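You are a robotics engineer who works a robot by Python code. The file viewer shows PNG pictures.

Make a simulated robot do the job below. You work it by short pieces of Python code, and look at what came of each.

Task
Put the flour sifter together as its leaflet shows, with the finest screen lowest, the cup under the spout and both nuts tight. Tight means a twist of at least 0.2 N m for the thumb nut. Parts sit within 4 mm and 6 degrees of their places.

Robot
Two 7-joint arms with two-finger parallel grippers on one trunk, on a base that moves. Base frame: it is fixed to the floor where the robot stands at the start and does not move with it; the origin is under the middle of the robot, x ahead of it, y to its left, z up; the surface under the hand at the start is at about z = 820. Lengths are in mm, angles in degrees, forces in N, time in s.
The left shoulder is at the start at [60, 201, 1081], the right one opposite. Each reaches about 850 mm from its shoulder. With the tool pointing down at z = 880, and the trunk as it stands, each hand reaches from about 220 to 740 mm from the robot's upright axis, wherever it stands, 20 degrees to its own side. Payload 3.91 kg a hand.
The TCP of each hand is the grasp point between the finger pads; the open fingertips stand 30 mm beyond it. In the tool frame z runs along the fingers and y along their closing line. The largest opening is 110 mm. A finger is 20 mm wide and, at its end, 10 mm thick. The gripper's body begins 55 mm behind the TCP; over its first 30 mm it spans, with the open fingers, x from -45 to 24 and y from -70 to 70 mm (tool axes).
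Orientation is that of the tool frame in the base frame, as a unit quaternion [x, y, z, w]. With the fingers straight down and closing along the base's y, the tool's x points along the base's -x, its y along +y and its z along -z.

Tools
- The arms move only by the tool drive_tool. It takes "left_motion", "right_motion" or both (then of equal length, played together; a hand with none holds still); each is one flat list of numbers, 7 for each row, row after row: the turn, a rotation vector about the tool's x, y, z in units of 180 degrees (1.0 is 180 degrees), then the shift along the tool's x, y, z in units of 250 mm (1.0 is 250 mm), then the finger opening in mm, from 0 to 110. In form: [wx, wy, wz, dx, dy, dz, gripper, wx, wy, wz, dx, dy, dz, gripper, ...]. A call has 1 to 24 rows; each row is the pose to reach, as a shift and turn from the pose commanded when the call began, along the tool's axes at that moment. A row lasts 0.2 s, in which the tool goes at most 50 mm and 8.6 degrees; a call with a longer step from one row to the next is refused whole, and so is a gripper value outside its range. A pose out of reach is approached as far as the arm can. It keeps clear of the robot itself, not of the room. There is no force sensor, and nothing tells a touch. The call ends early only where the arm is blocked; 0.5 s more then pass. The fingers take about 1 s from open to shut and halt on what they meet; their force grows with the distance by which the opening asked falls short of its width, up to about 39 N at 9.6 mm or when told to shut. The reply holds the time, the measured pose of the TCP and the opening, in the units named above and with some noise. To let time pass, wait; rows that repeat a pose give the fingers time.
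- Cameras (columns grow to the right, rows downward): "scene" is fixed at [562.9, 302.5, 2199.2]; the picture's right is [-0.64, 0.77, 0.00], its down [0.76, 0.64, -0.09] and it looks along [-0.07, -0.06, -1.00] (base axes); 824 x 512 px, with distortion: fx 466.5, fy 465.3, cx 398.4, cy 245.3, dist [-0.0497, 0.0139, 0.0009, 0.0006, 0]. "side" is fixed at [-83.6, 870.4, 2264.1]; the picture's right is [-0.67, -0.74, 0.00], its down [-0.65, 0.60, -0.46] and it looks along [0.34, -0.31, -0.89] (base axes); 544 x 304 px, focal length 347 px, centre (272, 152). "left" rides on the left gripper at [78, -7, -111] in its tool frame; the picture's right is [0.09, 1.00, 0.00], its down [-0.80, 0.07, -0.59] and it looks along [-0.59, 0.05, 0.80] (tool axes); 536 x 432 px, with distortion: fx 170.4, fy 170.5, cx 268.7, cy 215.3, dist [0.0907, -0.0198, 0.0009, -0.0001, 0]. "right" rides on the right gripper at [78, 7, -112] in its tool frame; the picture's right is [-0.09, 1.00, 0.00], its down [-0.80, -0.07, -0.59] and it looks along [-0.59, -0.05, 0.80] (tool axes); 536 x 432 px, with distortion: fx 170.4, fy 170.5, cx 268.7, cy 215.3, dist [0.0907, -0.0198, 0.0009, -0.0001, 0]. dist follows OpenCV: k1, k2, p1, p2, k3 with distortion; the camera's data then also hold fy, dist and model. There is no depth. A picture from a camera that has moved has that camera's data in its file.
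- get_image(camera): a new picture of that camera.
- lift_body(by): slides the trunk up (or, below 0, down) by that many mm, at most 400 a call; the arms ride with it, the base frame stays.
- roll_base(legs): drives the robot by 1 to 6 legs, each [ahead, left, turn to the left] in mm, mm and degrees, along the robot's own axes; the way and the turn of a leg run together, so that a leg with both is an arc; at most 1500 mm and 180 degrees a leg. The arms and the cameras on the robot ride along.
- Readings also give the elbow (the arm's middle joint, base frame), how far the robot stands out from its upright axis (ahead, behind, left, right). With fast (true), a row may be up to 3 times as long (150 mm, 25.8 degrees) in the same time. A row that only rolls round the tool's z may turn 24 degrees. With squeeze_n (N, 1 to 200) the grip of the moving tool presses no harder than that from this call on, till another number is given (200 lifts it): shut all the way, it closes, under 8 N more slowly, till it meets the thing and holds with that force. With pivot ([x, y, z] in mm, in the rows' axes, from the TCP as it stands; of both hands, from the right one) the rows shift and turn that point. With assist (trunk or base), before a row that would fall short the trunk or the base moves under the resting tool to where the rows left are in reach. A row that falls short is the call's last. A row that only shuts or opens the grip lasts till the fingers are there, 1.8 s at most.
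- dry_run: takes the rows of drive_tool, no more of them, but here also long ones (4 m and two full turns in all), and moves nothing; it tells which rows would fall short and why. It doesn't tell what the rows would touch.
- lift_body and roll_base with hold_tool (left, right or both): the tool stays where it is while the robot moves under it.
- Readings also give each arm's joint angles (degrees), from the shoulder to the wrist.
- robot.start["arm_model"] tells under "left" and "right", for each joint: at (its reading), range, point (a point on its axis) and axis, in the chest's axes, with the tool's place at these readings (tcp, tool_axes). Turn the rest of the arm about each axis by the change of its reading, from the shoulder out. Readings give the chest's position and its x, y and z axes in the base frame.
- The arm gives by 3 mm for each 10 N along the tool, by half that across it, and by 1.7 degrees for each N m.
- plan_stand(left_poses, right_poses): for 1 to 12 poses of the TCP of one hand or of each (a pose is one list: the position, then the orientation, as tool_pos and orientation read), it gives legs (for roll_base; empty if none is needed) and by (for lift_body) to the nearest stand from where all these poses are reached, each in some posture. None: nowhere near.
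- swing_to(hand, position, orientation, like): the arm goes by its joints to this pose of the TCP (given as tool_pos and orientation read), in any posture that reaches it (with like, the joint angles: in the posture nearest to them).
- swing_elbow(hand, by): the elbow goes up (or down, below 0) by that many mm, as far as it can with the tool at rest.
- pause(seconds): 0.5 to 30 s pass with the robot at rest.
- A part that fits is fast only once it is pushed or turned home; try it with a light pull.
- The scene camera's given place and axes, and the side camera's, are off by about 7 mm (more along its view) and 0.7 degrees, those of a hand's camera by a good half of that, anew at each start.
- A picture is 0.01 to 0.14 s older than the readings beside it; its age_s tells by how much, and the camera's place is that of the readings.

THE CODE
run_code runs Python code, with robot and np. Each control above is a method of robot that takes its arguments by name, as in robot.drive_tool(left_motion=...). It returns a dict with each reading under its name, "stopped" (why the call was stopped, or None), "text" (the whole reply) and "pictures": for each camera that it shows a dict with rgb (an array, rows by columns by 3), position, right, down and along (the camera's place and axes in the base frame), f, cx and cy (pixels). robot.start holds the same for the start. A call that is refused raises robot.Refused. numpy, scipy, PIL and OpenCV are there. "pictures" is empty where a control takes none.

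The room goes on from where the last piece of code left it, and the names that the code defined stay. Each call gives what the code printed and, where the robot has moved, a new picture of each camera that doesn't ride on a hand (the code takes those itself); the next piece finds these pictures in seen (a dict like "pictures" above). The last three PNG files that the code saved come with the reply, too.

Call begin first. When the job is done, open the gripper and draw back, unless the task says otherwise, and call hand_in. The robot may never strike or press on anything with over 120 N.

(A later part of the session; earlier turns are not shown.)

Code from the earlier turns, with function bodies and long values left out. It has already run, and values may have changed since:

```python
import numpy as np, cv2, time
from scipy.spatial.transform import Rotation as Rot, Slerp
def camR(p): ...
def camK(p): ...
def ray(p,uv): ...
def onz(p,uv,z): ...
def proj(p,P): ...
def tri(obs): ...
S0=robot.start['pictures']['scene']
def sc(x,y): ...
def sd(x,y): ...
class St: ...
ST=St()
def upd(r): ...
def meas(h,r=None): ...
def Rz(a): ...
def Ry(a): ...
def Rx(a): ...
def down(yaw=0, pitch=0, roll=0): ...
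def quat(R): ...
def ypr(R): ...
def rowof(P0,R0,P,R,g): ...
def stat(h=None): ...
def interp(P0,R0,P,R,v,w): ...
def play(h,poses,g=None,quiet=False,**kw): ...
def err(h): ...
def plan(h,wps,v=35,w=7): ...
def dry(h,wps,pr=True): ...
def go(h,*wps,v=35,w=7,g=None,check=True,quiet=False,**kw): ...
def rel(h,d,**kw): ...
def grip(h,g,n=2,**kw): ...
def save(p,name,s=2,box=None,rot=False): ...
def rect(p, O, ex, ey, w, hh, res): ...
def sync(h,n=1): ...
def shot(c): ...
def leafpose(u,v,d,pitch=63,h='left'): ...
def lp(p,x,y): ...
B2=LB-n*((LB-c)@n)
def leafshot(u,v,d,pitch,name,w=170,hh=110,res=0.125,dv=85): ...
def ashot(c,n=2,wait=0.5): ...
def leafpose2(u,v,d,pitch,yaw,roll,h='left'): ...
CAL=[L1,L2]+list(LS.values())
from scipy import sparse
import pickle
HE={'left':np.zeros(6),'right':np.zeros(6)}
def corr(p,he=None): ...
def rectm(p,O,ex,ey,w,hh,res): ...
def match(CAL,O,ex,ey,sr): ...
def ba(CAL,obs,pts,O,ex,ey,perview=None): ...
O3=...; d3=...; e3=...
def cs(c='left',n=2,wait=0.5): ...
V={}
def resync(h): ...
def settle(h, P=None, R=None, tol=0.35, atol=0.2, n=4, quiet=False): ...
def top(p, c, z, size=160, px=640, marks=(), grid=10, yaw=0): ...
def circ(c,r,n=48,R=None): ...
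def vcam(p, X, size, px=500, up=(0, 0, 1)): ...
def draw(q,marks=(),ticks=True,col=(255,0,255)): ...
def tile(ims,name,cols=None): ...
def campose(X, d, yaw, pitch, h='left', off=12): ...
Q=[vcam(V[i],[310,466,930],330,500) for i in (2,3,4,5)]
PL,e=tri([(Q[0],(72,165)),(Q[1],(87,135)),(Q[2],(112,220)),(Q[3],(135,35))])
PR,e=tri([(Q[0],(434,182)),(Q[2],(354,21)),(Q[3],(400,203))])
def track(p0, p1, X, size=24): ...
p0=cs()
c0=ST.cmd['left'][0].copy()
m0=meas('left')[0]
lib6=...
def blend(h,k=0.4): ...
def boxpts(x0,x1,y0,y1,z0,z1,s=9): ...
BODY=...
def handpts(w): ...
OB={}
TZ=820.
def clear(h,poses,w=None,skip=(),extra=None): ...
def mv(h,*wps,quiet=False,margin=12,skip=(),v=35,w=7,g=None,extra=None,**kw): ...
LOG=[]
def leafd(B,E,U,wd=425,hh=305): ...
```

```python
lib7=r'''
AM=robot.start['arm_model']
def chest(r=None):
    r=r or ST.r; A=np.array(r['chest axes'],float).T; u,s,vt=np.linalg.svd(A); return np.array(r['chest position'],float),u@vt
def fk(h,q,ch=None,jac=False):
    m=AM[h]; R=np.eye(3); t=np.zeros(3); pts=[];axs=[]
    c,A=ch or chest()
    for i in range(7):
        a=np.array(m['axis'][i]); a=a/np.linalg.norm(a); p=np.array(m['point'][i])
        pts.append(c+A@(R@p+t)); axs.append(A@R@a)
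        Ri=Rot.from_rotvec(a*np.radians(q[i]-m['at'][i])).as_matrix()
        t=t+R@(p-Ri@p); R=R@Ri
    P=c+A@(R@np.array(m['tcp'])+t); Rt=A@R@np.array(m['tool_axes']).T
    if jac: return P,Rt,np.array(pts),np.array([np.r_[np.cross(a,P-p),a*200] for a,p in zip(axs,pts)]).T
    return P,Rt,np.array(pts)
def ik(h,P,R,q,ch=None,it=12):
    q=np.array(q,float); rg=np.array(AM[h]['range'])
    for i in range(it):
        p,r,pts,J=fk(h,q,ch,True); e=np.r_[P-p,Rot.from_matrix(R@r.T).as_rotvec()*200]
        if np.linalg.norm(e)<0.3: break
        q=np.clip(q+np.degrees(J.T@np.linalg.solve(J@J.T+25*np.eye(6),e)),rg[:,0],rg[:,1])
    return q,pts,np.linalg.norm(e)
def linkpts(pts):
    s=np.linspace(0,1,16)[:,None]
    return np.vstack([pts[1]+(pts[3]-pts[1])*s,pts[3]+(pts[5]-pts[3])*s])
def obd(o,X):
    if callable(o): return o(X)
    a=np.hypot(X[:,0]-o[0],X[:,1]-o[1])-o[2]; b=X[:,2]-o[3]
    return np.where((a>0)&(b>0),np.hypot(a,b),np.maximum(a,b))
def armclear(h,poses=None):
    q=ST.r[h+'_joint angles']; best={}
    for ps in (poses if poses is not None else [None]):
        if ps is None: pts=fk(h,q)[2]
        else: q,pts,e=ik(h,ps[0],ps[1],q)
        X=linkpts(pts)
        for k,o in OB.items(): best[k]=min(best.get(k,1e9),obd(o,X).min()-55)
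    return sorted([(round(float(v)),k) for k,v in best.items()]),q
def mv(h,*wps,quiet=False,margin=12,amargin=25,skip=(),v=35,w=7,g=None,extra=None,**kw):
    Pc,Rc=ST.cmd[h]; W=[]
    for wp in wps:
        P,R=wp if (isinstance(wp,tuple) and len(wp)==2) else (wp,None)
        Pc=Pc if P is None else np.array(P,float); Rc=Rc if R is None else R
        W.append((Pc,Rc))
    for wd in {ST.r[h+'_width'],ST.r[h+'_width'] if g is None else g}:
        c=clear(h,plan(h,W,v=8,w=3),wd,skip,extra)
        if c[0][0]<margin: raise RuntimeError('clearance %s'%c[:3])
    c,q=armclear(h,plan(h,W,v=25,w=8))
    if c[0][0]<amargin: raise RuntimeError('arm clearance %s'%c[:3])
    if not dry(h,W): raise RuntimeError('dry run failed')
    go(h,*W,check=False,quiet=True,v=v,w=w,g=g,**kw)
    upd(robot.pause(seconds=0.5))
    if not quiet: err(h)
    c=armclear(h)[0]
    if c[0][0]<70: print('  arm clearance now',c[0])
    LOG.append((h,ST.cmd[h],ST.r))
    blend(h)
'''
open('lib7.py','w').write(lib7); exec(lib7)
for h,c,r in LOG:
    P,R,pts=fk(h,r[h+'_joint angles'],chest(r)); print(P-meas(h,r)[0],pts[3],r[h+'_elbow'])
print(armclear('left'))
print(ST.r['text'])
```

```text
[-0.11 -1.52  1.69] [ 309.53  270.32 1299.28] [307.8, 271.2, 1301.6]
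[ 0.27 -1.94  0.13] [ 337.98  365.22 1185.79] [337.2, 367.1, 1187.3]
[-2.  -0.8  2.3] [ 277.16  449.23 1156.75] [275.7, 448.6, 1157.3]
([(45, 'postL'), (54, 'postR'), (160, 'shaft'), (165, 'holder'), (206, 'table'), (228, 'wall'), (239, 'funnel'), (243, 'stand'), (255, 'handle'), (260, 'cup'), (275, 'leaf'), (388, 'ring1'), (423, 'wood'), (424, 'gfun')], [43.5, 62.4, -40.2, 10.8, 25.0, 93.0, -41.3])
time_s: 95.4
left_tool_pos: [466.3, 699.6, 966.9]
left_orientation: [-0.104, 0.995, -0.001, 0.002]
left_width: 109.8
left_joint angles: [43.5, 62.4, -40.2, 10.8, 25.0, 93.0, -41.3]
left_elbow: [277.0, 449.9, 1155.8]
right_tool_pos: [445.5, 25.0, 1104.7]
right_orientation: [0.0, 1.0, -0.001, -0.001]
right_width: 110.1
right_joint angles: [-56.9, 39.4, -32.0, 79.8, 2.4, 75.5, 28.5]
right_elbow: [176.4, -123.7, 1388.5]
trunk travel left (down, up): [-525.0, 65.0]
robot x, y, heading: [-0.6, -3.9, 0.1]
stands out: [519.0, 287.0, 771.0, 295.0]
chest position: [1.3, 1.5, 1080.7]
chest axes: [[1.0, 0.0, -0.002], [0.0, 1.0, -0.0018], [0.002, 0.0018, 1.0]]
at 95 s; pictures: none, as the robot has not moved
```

```python
mv('left',[450,660,1060]); V[9]=cs()
mv('left',([430,560,1130],down(12,0)))
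def base_moved():
    upd(robot.pause(seconds=0.5))
    for h in ('left','right'): resync(h)
    print(ST.r['robot x, y, heading'],ST.r['chest position'],ST.r['trunk travel left (down, up)']); stat()
r=robot.lift_body(by=55); print(r['stopped']); base_moved()
# look at the stand from its far side and from the left
mv('left',([470,490,1130],down(12,0)))
mv('left',([470,490,1080],down(12,-25))); V[10]=cs()
mv('left',([470,490,1130],down(12,0)))
save(V[10],'a',2.5,box=(0,0,536,260),rot=True)
```

```text
left at [ 451.   659.1 1060.4] ypr [11.93  0.22 -0.14] dP [ 1.  -0.9  0.4] dR [-0.05 -0.14 -0.04] w 109.8 q [31, 48, -47, 30, 23, 93, -44]
left at [ 428.9  559.6 1131.6] ypr [12.06 -0.14 -0.22] dP [-1.1 -0.4  1.6] dR [-0.24  0.09  0.06] w 109.8 q [5, 30, -55, 56, 13, 88, -39]
None
[-0.6, -3.9, 0.1] [2.8, 0.9, 1136.2] [-580.0, 10.0]
left P [ 429.9  559.3 1185.4] ypr [12.06 -0.14 -0.22] w 109.8 q [5.1, 30.4, -54.6, 56.8, 12.3, 87.7, -38.8]
right P [ 445.3   24.  1158.3] ypr [-0.   -0.11 -0.11] w 110.1 q [-56.9, 39.5, -32.0, 79.8, 2.4, 75.5, 28.6]
left at [ 470.4  487.5 1131.1] ypr [12.05  0.35  0.08] dP [ 0.4 -2.5  1.1] dR [ 0.15 -0.33  0.05] w 109.8 q [-5, 32, -54, 69, 11, 76, -30]
left at [ 470.   489.8 1078.7] ypr [ 12.1  -24.86  -0.04] dP [ 0.  -0.2 -1.3] dR [-0.   -0.14  0.12] w 109.8 q [7, 51, -50, 48, 10, 101, -29]
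left at [ 467.2  489.8 1130.2] ypr [11.82 -0.22  0.14] dP [-2.8 -0.2  0.2] dR [ 0.09  0.24 -0.18] w 109.8 q [-5, 33, -54, 69, 11, 77, -30]
at 106 s; pictures: scene, side, a.png
```

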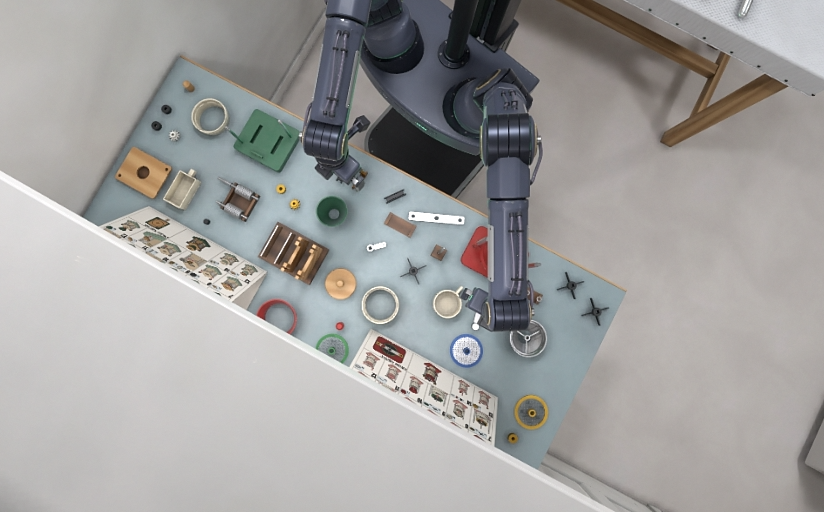

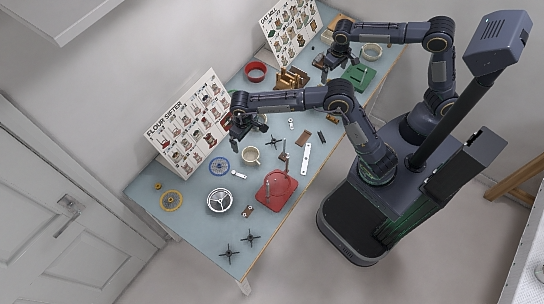

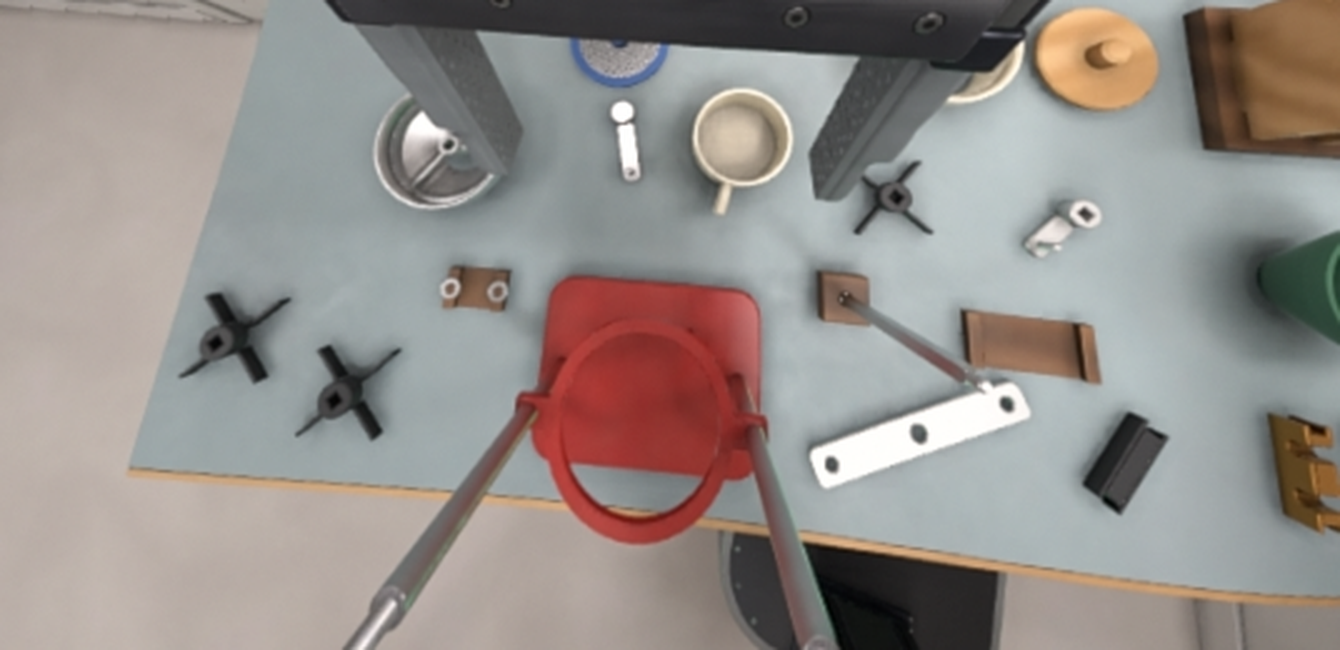

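```python
lib8=r'''
from scipy.optimize import least_squares
from scipy.ndimage import map_coordinates
def gmask(p):
    if 'gm' in p: return p['gm']
    m=np.ones(p['rgb'].shape[:2],np.uint8)
    if 'tool' in p:
        P,R=p['tool']; w=p['width']; raw=p
        for box in ([-11,11,w/2-1,w/2+11,-5,31],[-11,11,-w/2-11,-w/2+1,-5,31],[-13,13,w/2-1,w/2+18,-55,0],[-13,13,-w/2-18,-w/2+1,-55,0],[-45,25,-70,70,-85,-54]):
            uv=proj(p,P+boxpts(*box,15)@R.T); uv=uv[uv[:,0]>-5000]
            cv2.fillConvexPoly(m,cv2.convexHull(np.round(uv).astype(np.int32)),0)
        m[300:]=0
    m[:2]=0;m[:,:2]=0;m[:,-2:]=0
    p['gm']=m; return m
def edges(p,X,N,sr=3,pol=0,chan=None,thr=6):
    # X points, N outward unit normals (3D). returns image points, image normals, weights, index
    u=proj(p,X); T=np.gradient(X,axis=0); un=proj(p,X+N*0.3)-u
    t=proj(p,X+0.3*T/np.linalg.norm(T,axis=1,keepdims=True))-u; t/=np.linalg.norm(t,axis=1,keepdims=True)+1e-12
    n=np.c_[t[:,1],-t[:,0]]; n*=np.sign((n*un).sum(1)+1e-12)[:,None]
    H,W=p['rgb'].shape[:2]; ui=np.round(u).astype(int)
    ok=(ui[:,0]>3)&(ui[:,0]<W-4)&(ui[:,1]>3)&(ui[:,1]<H-4)
    ok[ok]&=gmask(p)[ui[ok,1],ui[ok,0]]>0
    s=np.arange(-sr-.5,sr+.51,.25); G=u[:,None]+s[None,:,None]*n[:,None]
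    im=p['rgb'].astype(np.float32)
    chs=[im[...,k] for k in range(3)] if chan is None else [im@np.array(chan,np.float32)]
    pr=np.stack([sum(cv2.remap(c,(G[...,0]+k*t[:,:1]).astype(np.float32),(G[...,1]+k*t[:,1:]).astype(np.float32),cv2.INTER_CUBIC) for k in(-.6,0,.6))/3 for c in chs],-1)
    d=pr[:,4:]-pr[:,:-4]; s=s[2:-2]
    g=np.sqrt((d**2).mean(-1))
    if pol: g=g*(np.sign(d.sum(-1))==-pol)   # pol=+1: brighter inside
    j=g.argmax(1); ok&=(j>0)&(j<len(s)-1); j=np.clip(j,1,len(s)-2); i=np.arange(len(j))
    a,b,c=g[i,j-1],g[i,j],g[i,j+1]; off=s[j]+.25*np.clip((a-c)/2/(a+c-2*b-1e-9),-1,1); ok&=b>thr
    return (u+off[:,None]*n)[ok],n[ok],np.minimum(b[ok]/25,1),np.where(ok)[0]
def fitc(views,c,r,pol=0,chan=None,fix='',srs=(4,2.5,1.5),n=72,arc=None,sig=0.6,pr=True,thr=6,name=''):
    # horizontal circle; fix: any of 'z','r'; arc(view, angle from the direction to the camera) -> keep
    x=np.r_[c,r,np.zeros(3*len(views))].astype(float); t=np.linspace(0,2*np.pi,n,endpoint=False); U=np.c_[np.cos(t),np.sin(t),0*t]
    z0,r0=c[2],r
    for sr in srs:
        E=[]
        for k,p in enumerate(views):
            e=edges(p,x[:3]+x[4+3*k:7+3*k]+U*x[3],U,sr,pol,chan,thr)
            if arc is not None:
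                d=np.array(p['position'])-x[:3]; a=np.degrees(np.abs((t[e[3]]-np.arctan2(d[1],d[0])+np.pi)%(2*np.pi)-np.pi))
                kk=(a>=arc[0])&(a<=arc[1]); e=tuple(v[kk] for v in e)
            E.append(e)
        def f(x,pri=True):
            o=[((proj(p,x[:3]+x[4+3*k:7+3*k]+U[e[3]]*x[3])-e[0])*e[1]).sum(1)*e[2] for k,(p,e) in enumerate(zip(views,E)) if len(e[3])]
            if not pri: return np.concatenate(o)
            return np.r_[np.concatenate(o),x[4:]/sig*0.3,(x[2]-z0)*(100 if 'z' in fix else .003),(x[3]-r0)*(100 if 'r' in fix else .003)]
        def rho(z):
            o=np.array([z,np.ones_like(z),0*z]); m=len(z)-len(x)+2; zz=z[:m]
            o[0,:m]=np.log1p(zz);o[1,:m]=1/(1+zz);o[2,:m]=-1/(1+zz)**2; return o
        x=least_squares(f,x,loss=rho,f_scale=0.12*sr+.1).x
    res=f(x,False)
    if pr: print(name,'c',x[:3],'D %.1f'%(2*x[3]),'n',[len(e[3]) for e in E],'med %.2f'%np.median(np.abs(res)),'off',np.abs(x[4:]).max().round(1))
    return x[:3],x[3]
'''
open('lib8.py','w').write(lib8); exec(lib8)
def tp(*obs): 
    X,e=tri(obs); print(X,np.abs(e).max()); return X
tile([top(V[6],[505,443],870,120,480),top(V[10],[505,443],870,120,480),top(V[8],[437,688],860,130,480),top(V[2],[437,688],860,130,480),top(V[1],[313,465],905,160,480),top(V[10],[313,465],905,160,480)],'a',2)
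```

```text
at 106 s; pictures: a.png
```

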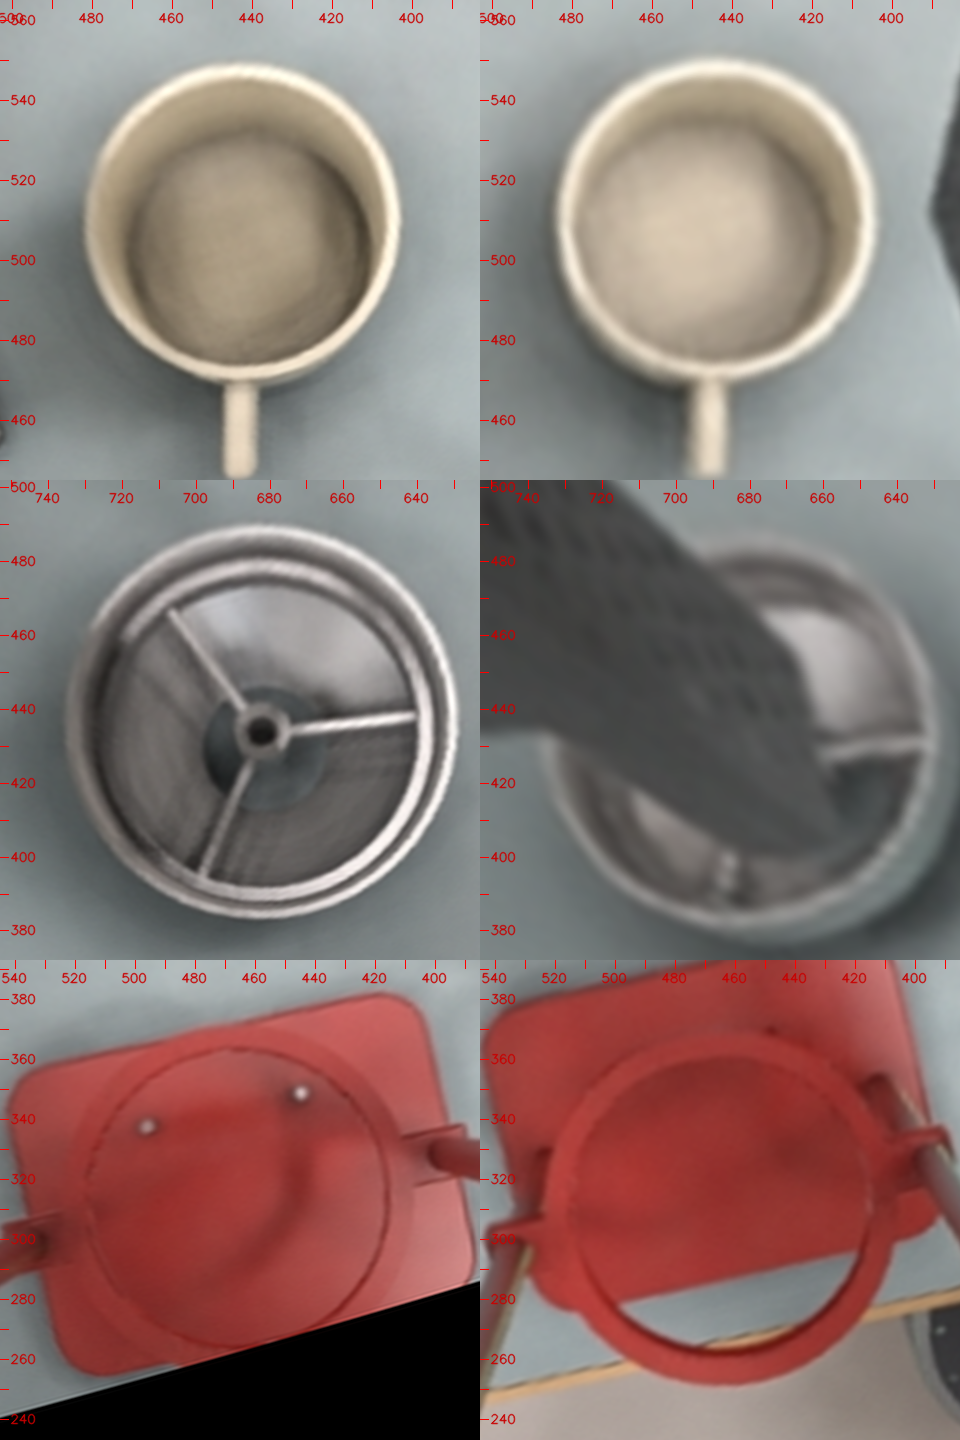

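```python
cup,rc=fitc([V[i] for i in (0,1,2,3,6,10)],[509,443.5,873],39,pol=1,name='cup outer',srs=(2.5,1.5,1))
fitc([V[i] for i in (0,1,2,3,6,10)],cup,35.5,pol=-1,name='cup inner',srs=(1.5,1))
fun,rf=fitc([V[i] for i in (0,1,8,9,10)],[436,683,858],53,name='funnel outer',srs=(2.5,1.5,1),arc=(80,180))
bl,rb=fitc([V[i] for i in (0,1,2,6,7,8,9)],[581,578,822],47.5,chan=[-1,0,1],pol=1,name='blue outer',arc=(80,180))
fitc([V[i] for i in (0,1,2,6,7,8,9)],bl,39.5,chan=[-1,0,1],pol=-1,name='blue inner',srs=(2,1.5))
fitc([V[i] for i in (0,1,7)],bl+[0,0,14],10,chan=[-1,0,1],pol=1,name='blue hub',srs=(2,1.5),arc=(90,180))
ho,rh=fitc([V[i] for i in (1,2,3,4,5,10)],[312.7,465.5,908],58,name='holder outer',srs=(2.5,1.5,1),arc=(90,180),thr=4,pol=0,chan=[1,-1,0])
fitc([V[i] for i in (1,2,3,4,5,10)],ho,50,name='holder inner',srs=(2.,1.5,1),arc=(0,80),thr=4)
tile([draw(vcam(V[i],ho-[0,0,40],200,480),[circ(ho,rh),circ(ho,50)]) for i in (3,4,5,10)],'a',2)
```

```text
cup outer c [511.96 442.97 862.63] D 81.4 n [43, 72, 72, 65, 71, 72] med 0.08 off 1.1
cup inner c [511.1  443.   865.67] D 72.3 n [39, 72, 72, 72, 44, 72] med 0.11 off 1.1
funnel outer c [436.07 682.76 859.14] D 100.7 n [12, 39, 31, 39, 24] med 0.08 off 1.0
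blue outer c [579.   577.89 821.98] D 97.0 n [40, 40, 26, 26, 40, 17, 23] med 0.06 off 1.5
blue inner c [577.98 577.47 823.19] D 79.3 n [72, 72, 68, 56, 72, 28, 53] med 0.11 off 1.9
blue hub c [580.76 578.4  828.77] D 20.4 n [36, 36, 36] med 0.06 off 0.9
holder outer c [312.58 465.02 911.03] D 115.7 n [1, 27, 29, 26, 32, 29] med 0.08 off 1.1
holder inner c [312.4  464.83 911.46] D 100.7 n [22, 32, 26, 24, 32, 28] med 0.06 off 1.2
at 106 s; pictures: a.png
```

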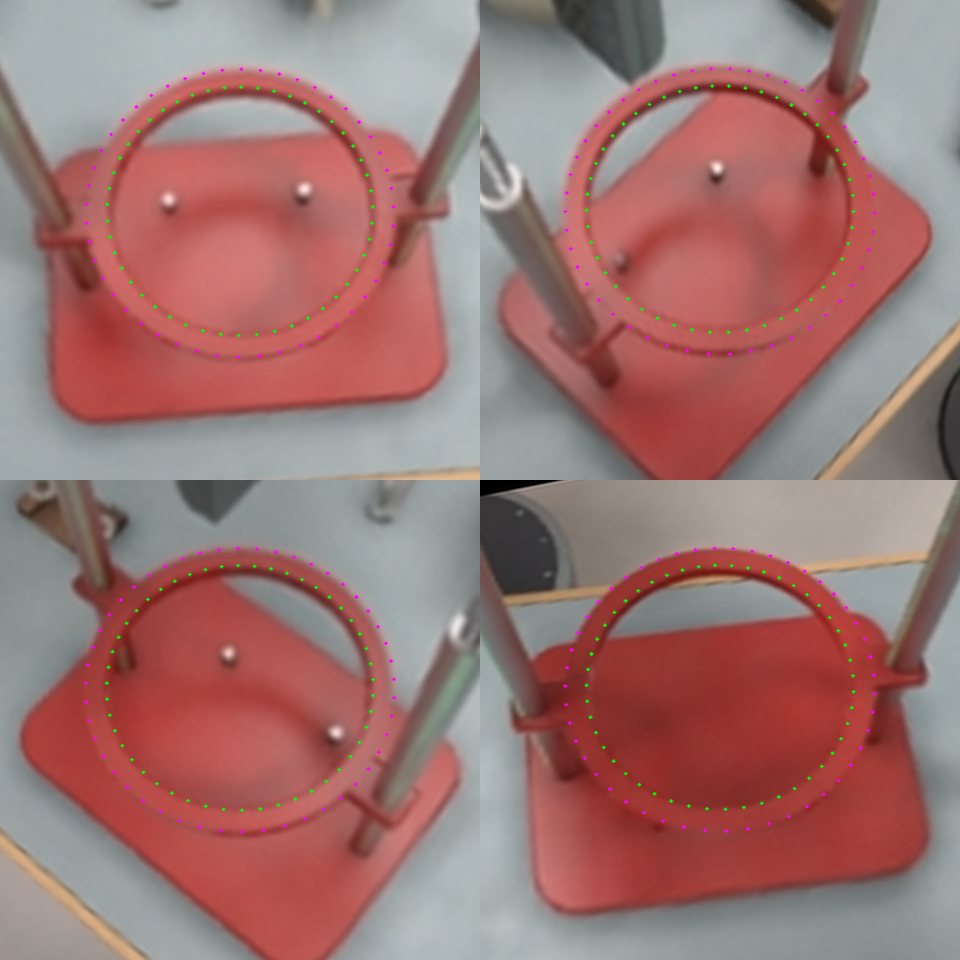

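```python
for k,uv,z in [('foot',(665,143),0),('foot2',(790,80),0),('beam',(560,3),150),('topA',(625,0),750),('topB',(760,72),750),('topC',(815,95),750),('wallR',(270,100),0),('wallR2',(330,10),0)]:
    print(k,onz(S0,np.array(uv,float),z))
for k,v in dict(cap=(441,575),nutb1=(319,238),nutb2=(289,287),peg=(385,168),gear=(705,523),wgear=(343,317),rollers=(540,515),drawer=(365,480),gbase=(622,330),gpost1=(659,272),gpost2=(500,292),wood=(703,668),leaf2A=(270,528),leaf2B=(622,725)).items(): print(k,onz(S0,sc(*v),820))
save(seen['scene'],'a',2,box=(300,0,824,300))
```

```text
foot [-825.04  848.14    0.  ]
foot2 [-1516.7   1145.77     0.  ]
beam [-957.49   22.07  150.  ]
topA [-666.31  264.11  750.  ]
topB [-762.28  763.76  750.  ]
topC [-820.95  953.47  750.  ]
wallR [ 261.72 -776.54    0.  ]
wallR2 [-286.4  -862.24    0.  ]
cap [ 780.49 -268.74  820.  ]
nutb1 [ 602.73 -607.12  820.  ]
nutb2 [ 661.15 -595.32  820.  ]
peg [ 503.09 -605.31  820.  ]
gear [569.67 -98.86 820.  ]
wgear [ 648.39 -529.25  820.  ]
rollers [ 670.57 -232.43  820.  ]
drawer [ 758.8  -394.72  820.  ]
gbase [ 474.3 -296.5  820. ]
gpost1 [ 404.26 -308.21  820.  ]
gpost2 [ 524.73 -420.72  820.  ]
wood [680.66  -4.04 820.  ]
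leaf2A [ 857.96 -436.68  820.  ]
leaf2B [775.14 -28.4  820.  ]
at 106 s; pictures: a.png
```

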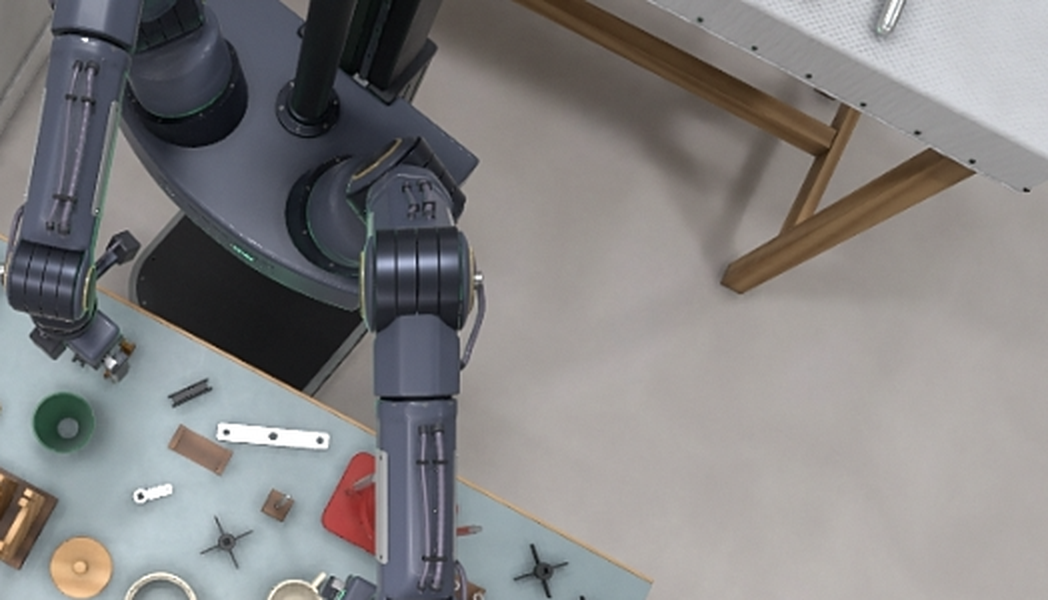

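```python
SC=np.array([312.6,465.2,0]); YAW=12.4
def T(v,u,z): return SC+Rz(YAW)@np.array([v,u,z],float)
def Ti(P): return Rz(-YAW)@(np.array(P,float)-SC)
def base_to(v,u,hd=None,**kw):
    x,y,th=ST.r['robot x, y, heading']; hd=YAW if hd is None else hd
    legs=[]
    if abs(hd-th)>1: legs.append([0,0,float(hd-th)]); th=hd
    d=Rz(-th)@(T(v,u,0)-[x,y,0]); legs.append([float(d[0]),float(d[1]),0])
    r=robot.roll_base(legs=legs,**kw); print('legs',np.round(legs,1).tolist(),r['stopped']); 
    upd(robot.pause(seconds=1)); base_moved(); print('base v,u',Ti([*ST.r['robot x, y, heading'][:2],0]))
mv('left',([420,400,1170],down(0,0)))
base_to(-450,-170)
```

```text
left at [ 419.7  399.2 1170.8] ypr [0.11 0.11 0.23] dP [-0.3 -0.8  0.8] dR [ 0.23 -0.11  0.11] w 109.8 q [-30, 17, -59, 87, -3, 75, -26]
legs [[0.0, 0.0, 12.3], [-43.4, 220.9, 0.0]] None
[-88.6, 205.4, 11.8] [-87.4, 206.3, 1137.0] [-580.0, 10.0]
left P [ 240.8  683.  1169.7] ypr [11.82  0.13  0.1 ] w 109.8 q [-29.7, 17.1, -58.7, 86.6, -3.4, 75.0, -26.0]
right P [ 342.9  321.1 1158.6] ypr [11.93 -0.13 -0.1 ] w 110.1 q [-56.8, 39.6, -32.0, 79.8, 2.4, 75.4, 28.5]
base v,u [-447.63 -167.59    0.  ]
at 113 s; pictures: scene, side
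```

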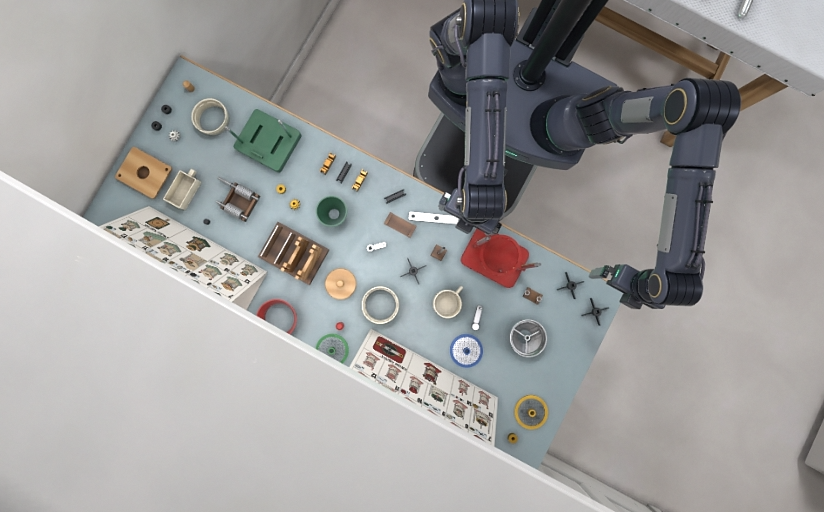

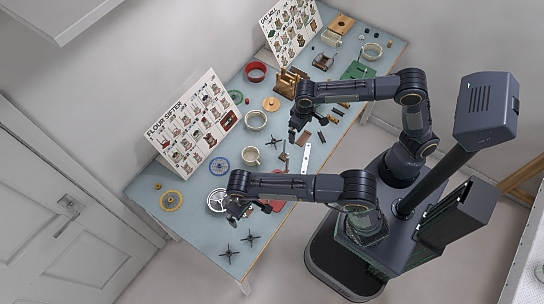

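```python
CALR=[]
mv('right',([480,280,1180],down(20,25)))
for a in [(370,170,270,55,20,0),(370,190,270,50,20,-45),(380,200,270,45,15,-90),(380,170,270,50,15,0),(370,190,270,50,20,45),(370,200,270,45,20,90),(380,120,280,45,10,20),(360,130,280,40,35,0),(380,140,240,62,12,0)]:
    P,R=leafpose2(*a,h='right')
    try: mv('right',(P,R),quiet=True); CALR.append(ashot('right',wait=0))
    except RuntimeError as e: print(a,e)
print(len(CALR)); stat('right')
save(CALR[0],'a',1.5)
```

```text
right at [ 479.3  277.4 1179.1] ypr [19.99 24.81 -0.27] dP [-0.7 -2.6 -0.9] dR [-0.3   0.09 -0.13] w 110.1 q [-48, 36, -33, 79, -6, 52, 13]
DRY right hand would fall short: row 4, 5 (row 4: joint 4 at its end (1 is at the shoulder); short by 10.0 mm and 8.0 degrees; no clear posture reaches the last pose from here; it does with the base 100.0 mm ahead and 0.0 to the left; with assist the robot looks for a place from which the rows are in reach)
(360, 130, 280, 40, 35, 0) dry run failed
8
right P [ 698.7  340.3 1073.9] ypr [23.98 61.81  0.18] w 110.1 q [-23.9, 66.4, -22.9, 55.9, -8.0, 2.4, 9.8]
at 135 s; pictures: scene, side, a.png
```

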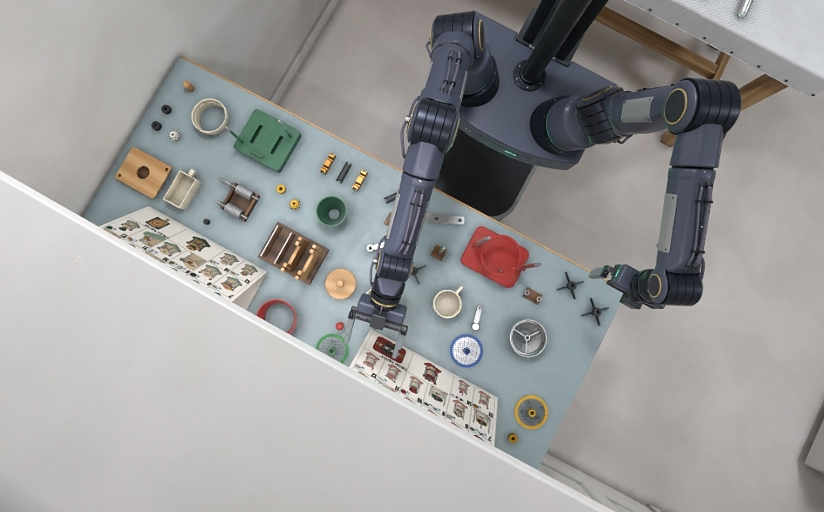

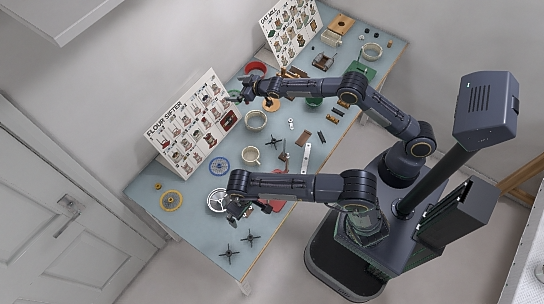

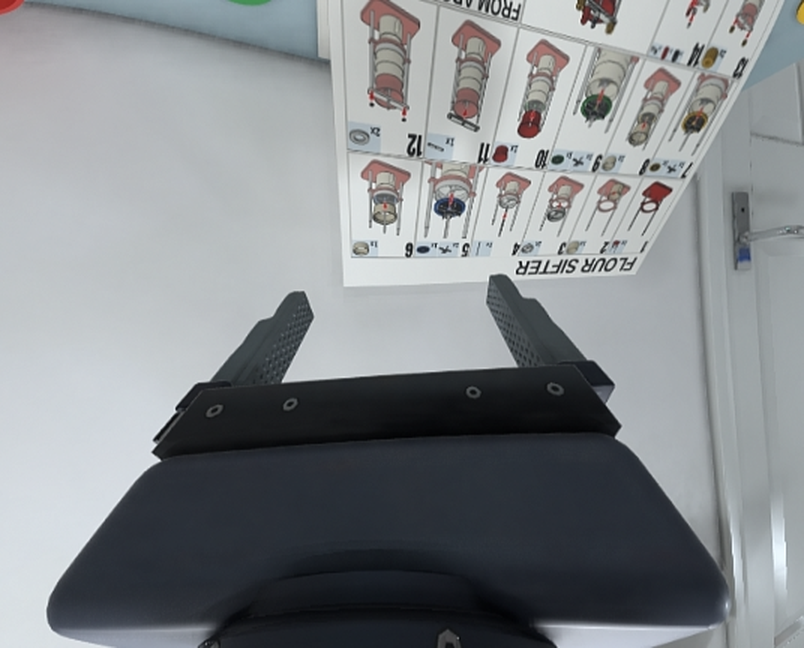

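```python
for p in CAL: p.setdefault('hand','left')
def rectm(p,O,ex,ey,w,hh,res):
    u,v=np.meshgrid(np.arange(0,w,res),np.arange(0,hh,res))
    P=O+u[...,None]*ex+v[...,None]*ey
    uv=proj(p,P.reshape(-1,3)).reshape(u.shape+(2,)).astype(np.float32)
    g=cv2.remap(cv2.cvtColor(p['rgb'],cv2.COLOR_RGB2GRAY).astype(np.float32),uv[...,0],uv[...,1],cv2.INTER_CUBIC)
    m=cv2.remap(cv2.erode(gmask(p),np.ones((7,7),np.uint8)),uv[...,0],uv[...,1],cv2.INTER_NEAREST)
    J=np.stack([np.gradient(uv,axis=1),np.gradient(uv,axis=0)],-1)
    s=np.linalg.svd(J[::8,::8],compute_uv=False)[...,1]
    s=cv2.resize(s,(u.shape[1],u.shape[0]))
    return g,m,res/np.maximum(s,1e-6)
def ba2(CAL,obs,pts,O,ex,ey,perview):
    n=np.cross(ex,ey); vi=obs[:,0].astype(int); pi=obs[:,1].astype(int); NV=len(CAL); G=15
    def f(x,full=False):
        he={'left':x[:6],'right':x[6:12]}; pl=x[12:15]; pv=x[G:G+6*NV].reshape(-1,6); q=x[G+6*NV:].reshape(-1,2)
        X=O+q[:,:1]*ex+q[:,1:]*ey+(pl[0]+pl[1]*(q[:,:1]-215)/100+pl[2]*(q[:,1:]-155)/100)*n
        r=np.zeros((len(obs),2))
        for i in range(NV):
            k=vi==i
            if k.any(): r[k]=proj(corr(CAL[i],he[CAL[i]['hand']]+pv[i]),X[pi[k]])-obs[k,2:]
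        if full: return r,X,pv
        return np.r_[r.ravel(),(pv/np.array(perview)).ravel()*0.15]
    x=np.r_[HE['left'],HE['right'],0,0,0,np.zeros(6*NV),pts.ravel()]
    Sp=sparse.lil_matrix((2*len(obs)+6*NV,len(x)),dtype=int); Sp[:2*len(obs),:G]=1
    for k in range(len(obs)):
        Sp[2*k:2*k+2,G+6*vi[k]:G+6+6*vi[k]]=1; Sp[2*k:2*k+2,G+6*NV+2*pi[k]:G+2+6*NV+2*pi[k]]=1
    for k in range(6*NV): Sp[2*len(obs)+k,G+k]=1
    from scipy.optimize._numdiff import approx_derivative,group_columns
    Sp=Sp.tocsr(); gr=group_columns(Sp)
    for it in range(5):
        r=f(x); J=approx_derivative(f,x,method='2-point',abs_step=1e-4,sparsity=(Sp,gr))
        w=np.ones(len(r))
        if it>0: w[:2*len(obs)]=1/np.maximum(1,np.abs(r[:2*len(obs)])/0.2)
        A=(J.T@sparse.diags(w)@J).toarray(); x=x-np.linalg.solve(A+1e-9*np.eye(len(x)),J.T@(w*r))
    r,X,pv=f(x,True); print('rms',r.std(),'he',x[:6],x[6:12],'sd',np.sqrt(np.diag(np.linalg.inv(A))[:12])*0.15,'pl',x[12:15])
    return x,X,pv
ALL=CAL+CALR
for sr in (16,7):
    obs,pts=match(ALL,O3,e3,d3,sr); print(len(obs),np.bincount(obs[:,0].astype(int))[-8:])
    x,X,pv=ba2(ALL,obs,pts,O3,e3,d3,[.65,.65,.65,.06,.06,.06]); HE['left']=x[:6].copy(); HE['right']=x[6:12].copy()
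print(pv.std(0)); print(pv[-8:])
```

```text
3837 [156 102 105 191  38  46 133 155]
rms 0.06424817347444263 he [-0.56 -0.79 -2.63  0.08 -0.36 -0.21] [ 5.78 -4.28  0.13  0.29 -0.35  0.27] sd [0.25 0.46 0.54 0.03 0.04 0.04 0.3  0.5  0.62 0.03 0.04 0.05] pl [ 0.22 -0.04  0.02]
3975 [163 118 104 202  67  64 163 168]
rms 0.06228388938348603 he [-0.57 -0.8  -2.61  0.09 -0.36 -0.21] [ 5.79 -4.29  0.13  0.29 -0.35  0.27] sd [0.25 0.46 0.54 0.03 0.04 0.04 0.29 0.5  0.62 0.03 0.04 0.05] pl [ 0.22 -0.04  0.02]
[0.69 0.47 0.7  0.05 0.05 0.05]
[[-0.66 -0.28  0.21 -0.02  0.01  0.05]
 [ 0.1   0.14 -0.61 -0.    0.08 -0.02]
 [-1.16  0.56  0.75 -0.07  0.04 -0.06]
 [-0.21  0.24 -0.29  0.01 -0.07 -0.  ]
 [ 0.13 -0.62 -0.39  0.03 -0.04 -0.02]
 [ 0.6  -0.77  1.3   0.02 -0.    0.07]
 [ 0.7   0.09 -0.35  0.07 -0.05 -0.04]
 [ 0.49  0.65 -0.62 -0.03  0.03  0.02]]
at 135 s; pictures: none, as the robot has not moved
```

```python
pickle.dump(HE,open('HE.pkl','wb'))
ims=[]
for p in (corr(CAL[12]),corr(CALR[0])):
    P,R=p['tool']; w=p['width']
    for s in (-1,1):
        M=np.array([[x,s*(w/2+y),z] for x in(-10,10) for y in (0,10) for z in(30,)]+[[10,s*w/2,z] for z in (0,10,20)])
        ims.append(draw(vcam(p,P+R@np.array([0,s*58,15]),70,300,up=-R[:,2]),[P+M@R.T]))
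tile(ims,'a',4)
mv('right',([520,230,1120],down(20,20)))
W={}
mv('right',(T(150,-300,1080),down(60,15))); W[0]=cs('right')
mv('right',(T(60,-290,1000),down(102,40))); W[1]=cs('right')
save(W[0],'b',2.5,box=(0,0,536,260),rot=True); save(W[1],'c',2.5,box=(0,0,536,260),rot=True)
```

```text
right at [ 518.6  230.3 1120.2] ypr [20.02 19.86 -0.11] dP [-1.4  0.3  0.2] dR [-0.15  0.09 -0.02] w 110.1 q [-31, 40, -23, 77, -9, 50, 8]
right at [ 524.3  203.5 1080.4] ypr [59.89 15.04  0.09] dP [ 0.78 -0.91  0.4 ] dR [ 0.08  0.06 -0.08] w 110.1 q [-13, 42, -6, 73, -7, 57, -38]
right at [ 433.5  196.3 1000.7] ypr [102.2   40.04  -0.3 ] dP [0.03 1.45 0.7 ] dR [ 0.09 -0.22  0.01] w 110.1 q [19, 43, 21, 93, 8, 48, -99]
at 143 s; pictures: scene, side, a.png, b.png, c.png
```

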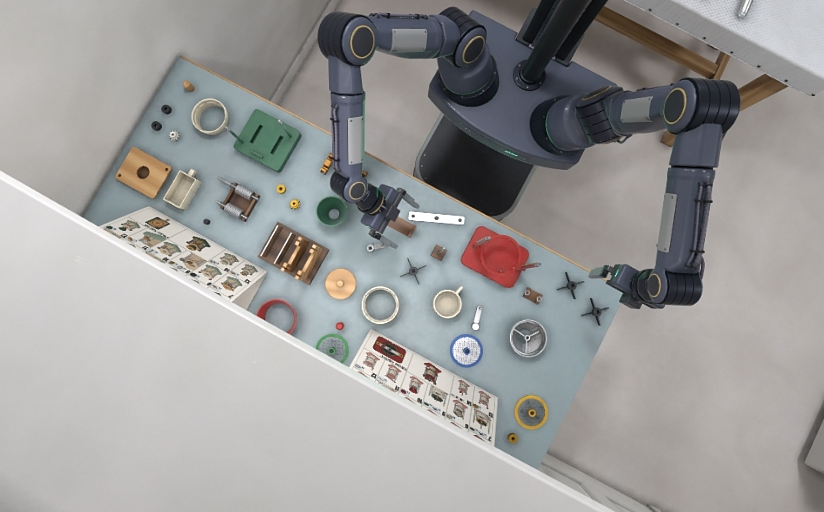

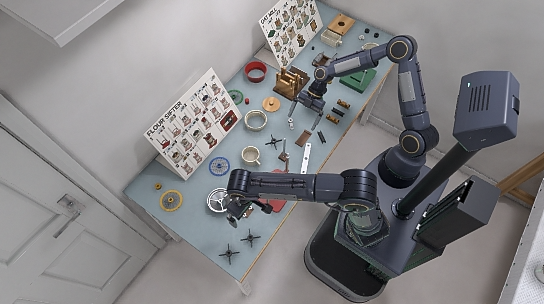

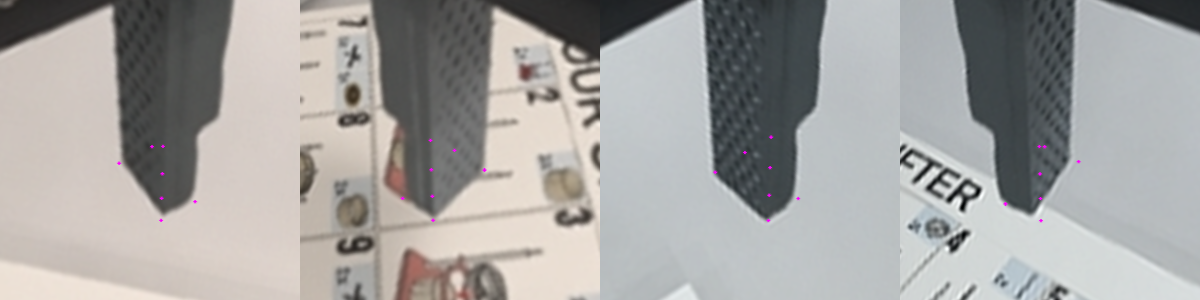

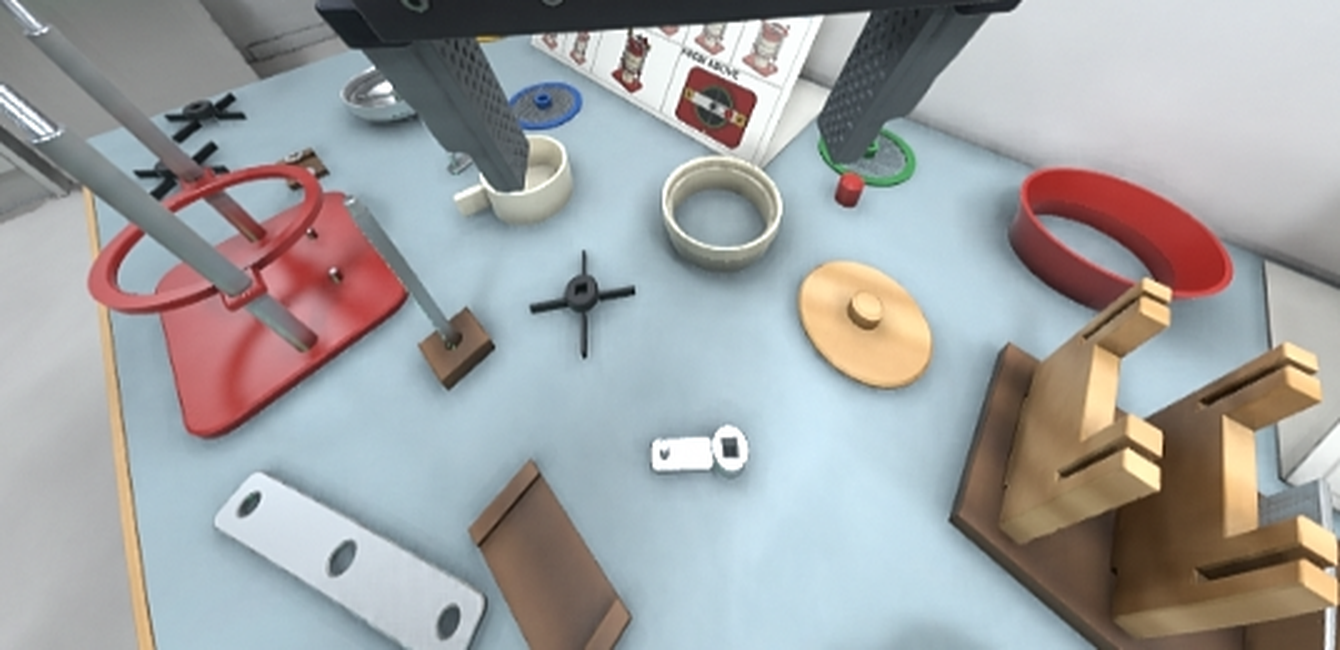

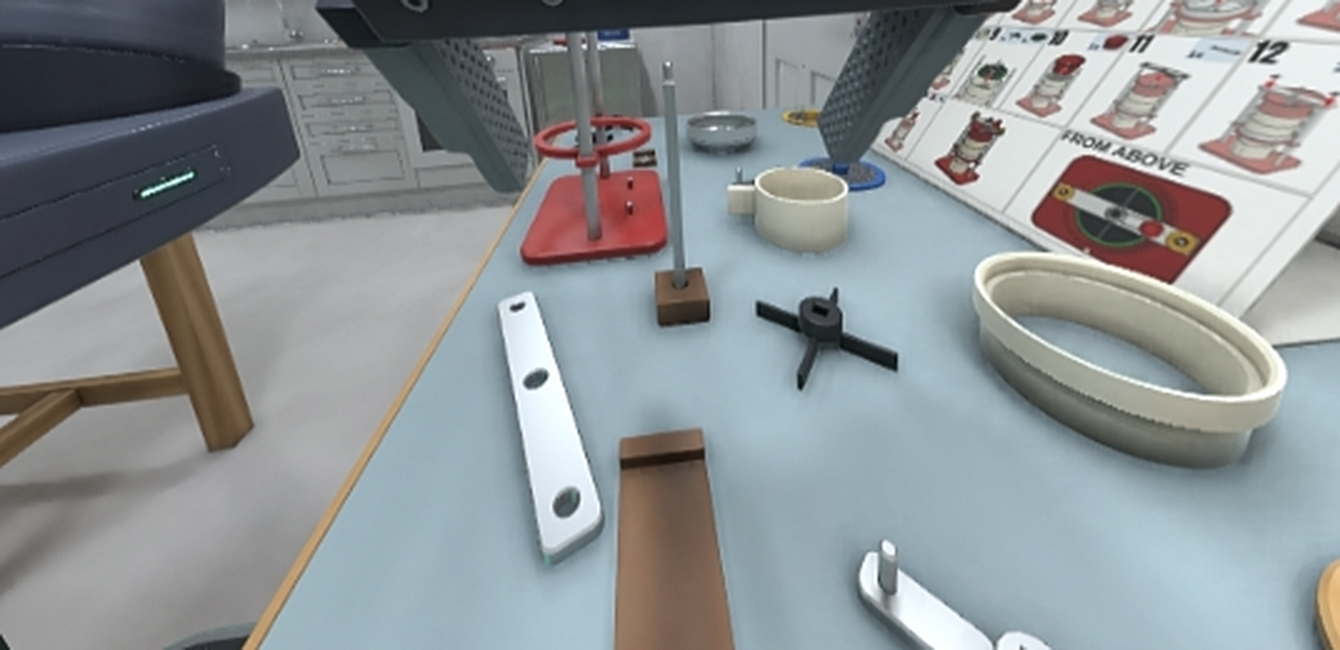

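```python
OB['shaft']=(408,327,10,1015)
mv('right',([500,250,930],down(80,45))); W[2]=cs('right')
mv('right',([560,290,945],down(110,55))); W[3]=cs('right')
ims=[vcam(W[2],[497,305,830],100)['rgb'],vcam(W[2],[640,295,840],140)['rgb'],vcam(W[3],[495,443,845],140)['rgb'],vcam(W[3],[436,683,840],140)['rgb'],vcam(W[1],[408,327,915],230)['rgb'],vcam(W[1],[313,465,880],200)['rgb']]
tile(ims,'a',3)
```

```text
right at [499.  248.9 927. ] ypr [79.73 44.89  0.2 ] dP [-1.  -1.1 -3. ] dR [-0.08  0.16 -0.12] w 110.1 q [17, 58, 21, 87, 15, 25, -92]
Traceback (most recent call last):
  File "code29", line 4, in <module>
    mv('right',([560,290,945],down(110,55))); W[3]=cs('right')
    ~~^^^^^^^^^^^^^^^^^^^^^^^^^^^^^^^^^^^^^^
RuntimeError: clearance [(-18.0, 'wood'), (40.8, 'ring1'), (41.9, 'shaft')]
at 146 s; pictures: scene, side
```

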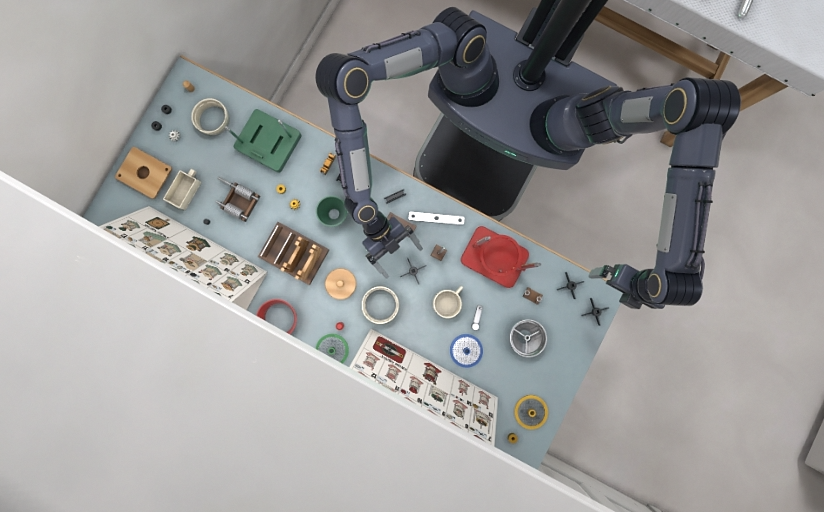

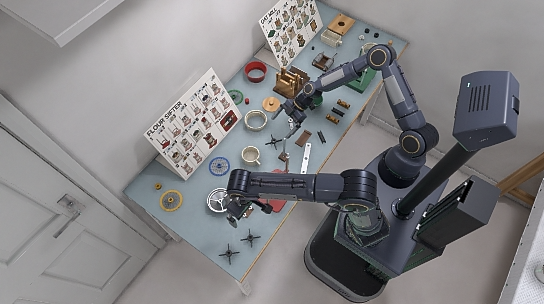

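```python
mv('right',([525,350,935],down(92,50))); W[3]=cs('right')
ims=[vcam(W[2],[497,305,830],100)['rgb'],vcam(W[2],[640,295,840],140)['rgb'],vcam(W[3],[495,443,845],140)['rgb'],vcam(W[3],[436,683,840],140)['rgb'],vcam(W[1],[408,327,915],230)['rgb'],vcam(W[1],[313,465,880],200)['rgb']]
tile(ims,'a',3)
```

```text
right at [524.6 351.5 935.2] ypr [92.27 50.12 -0.08] dP [-0.4  1.5  0.2] dR [ 0.12 -0.05  0.21] w 110.1 q [8, 70, 23, 65, 12, 40, -92]
at 148 s; pictures: scene, side, a.png
```

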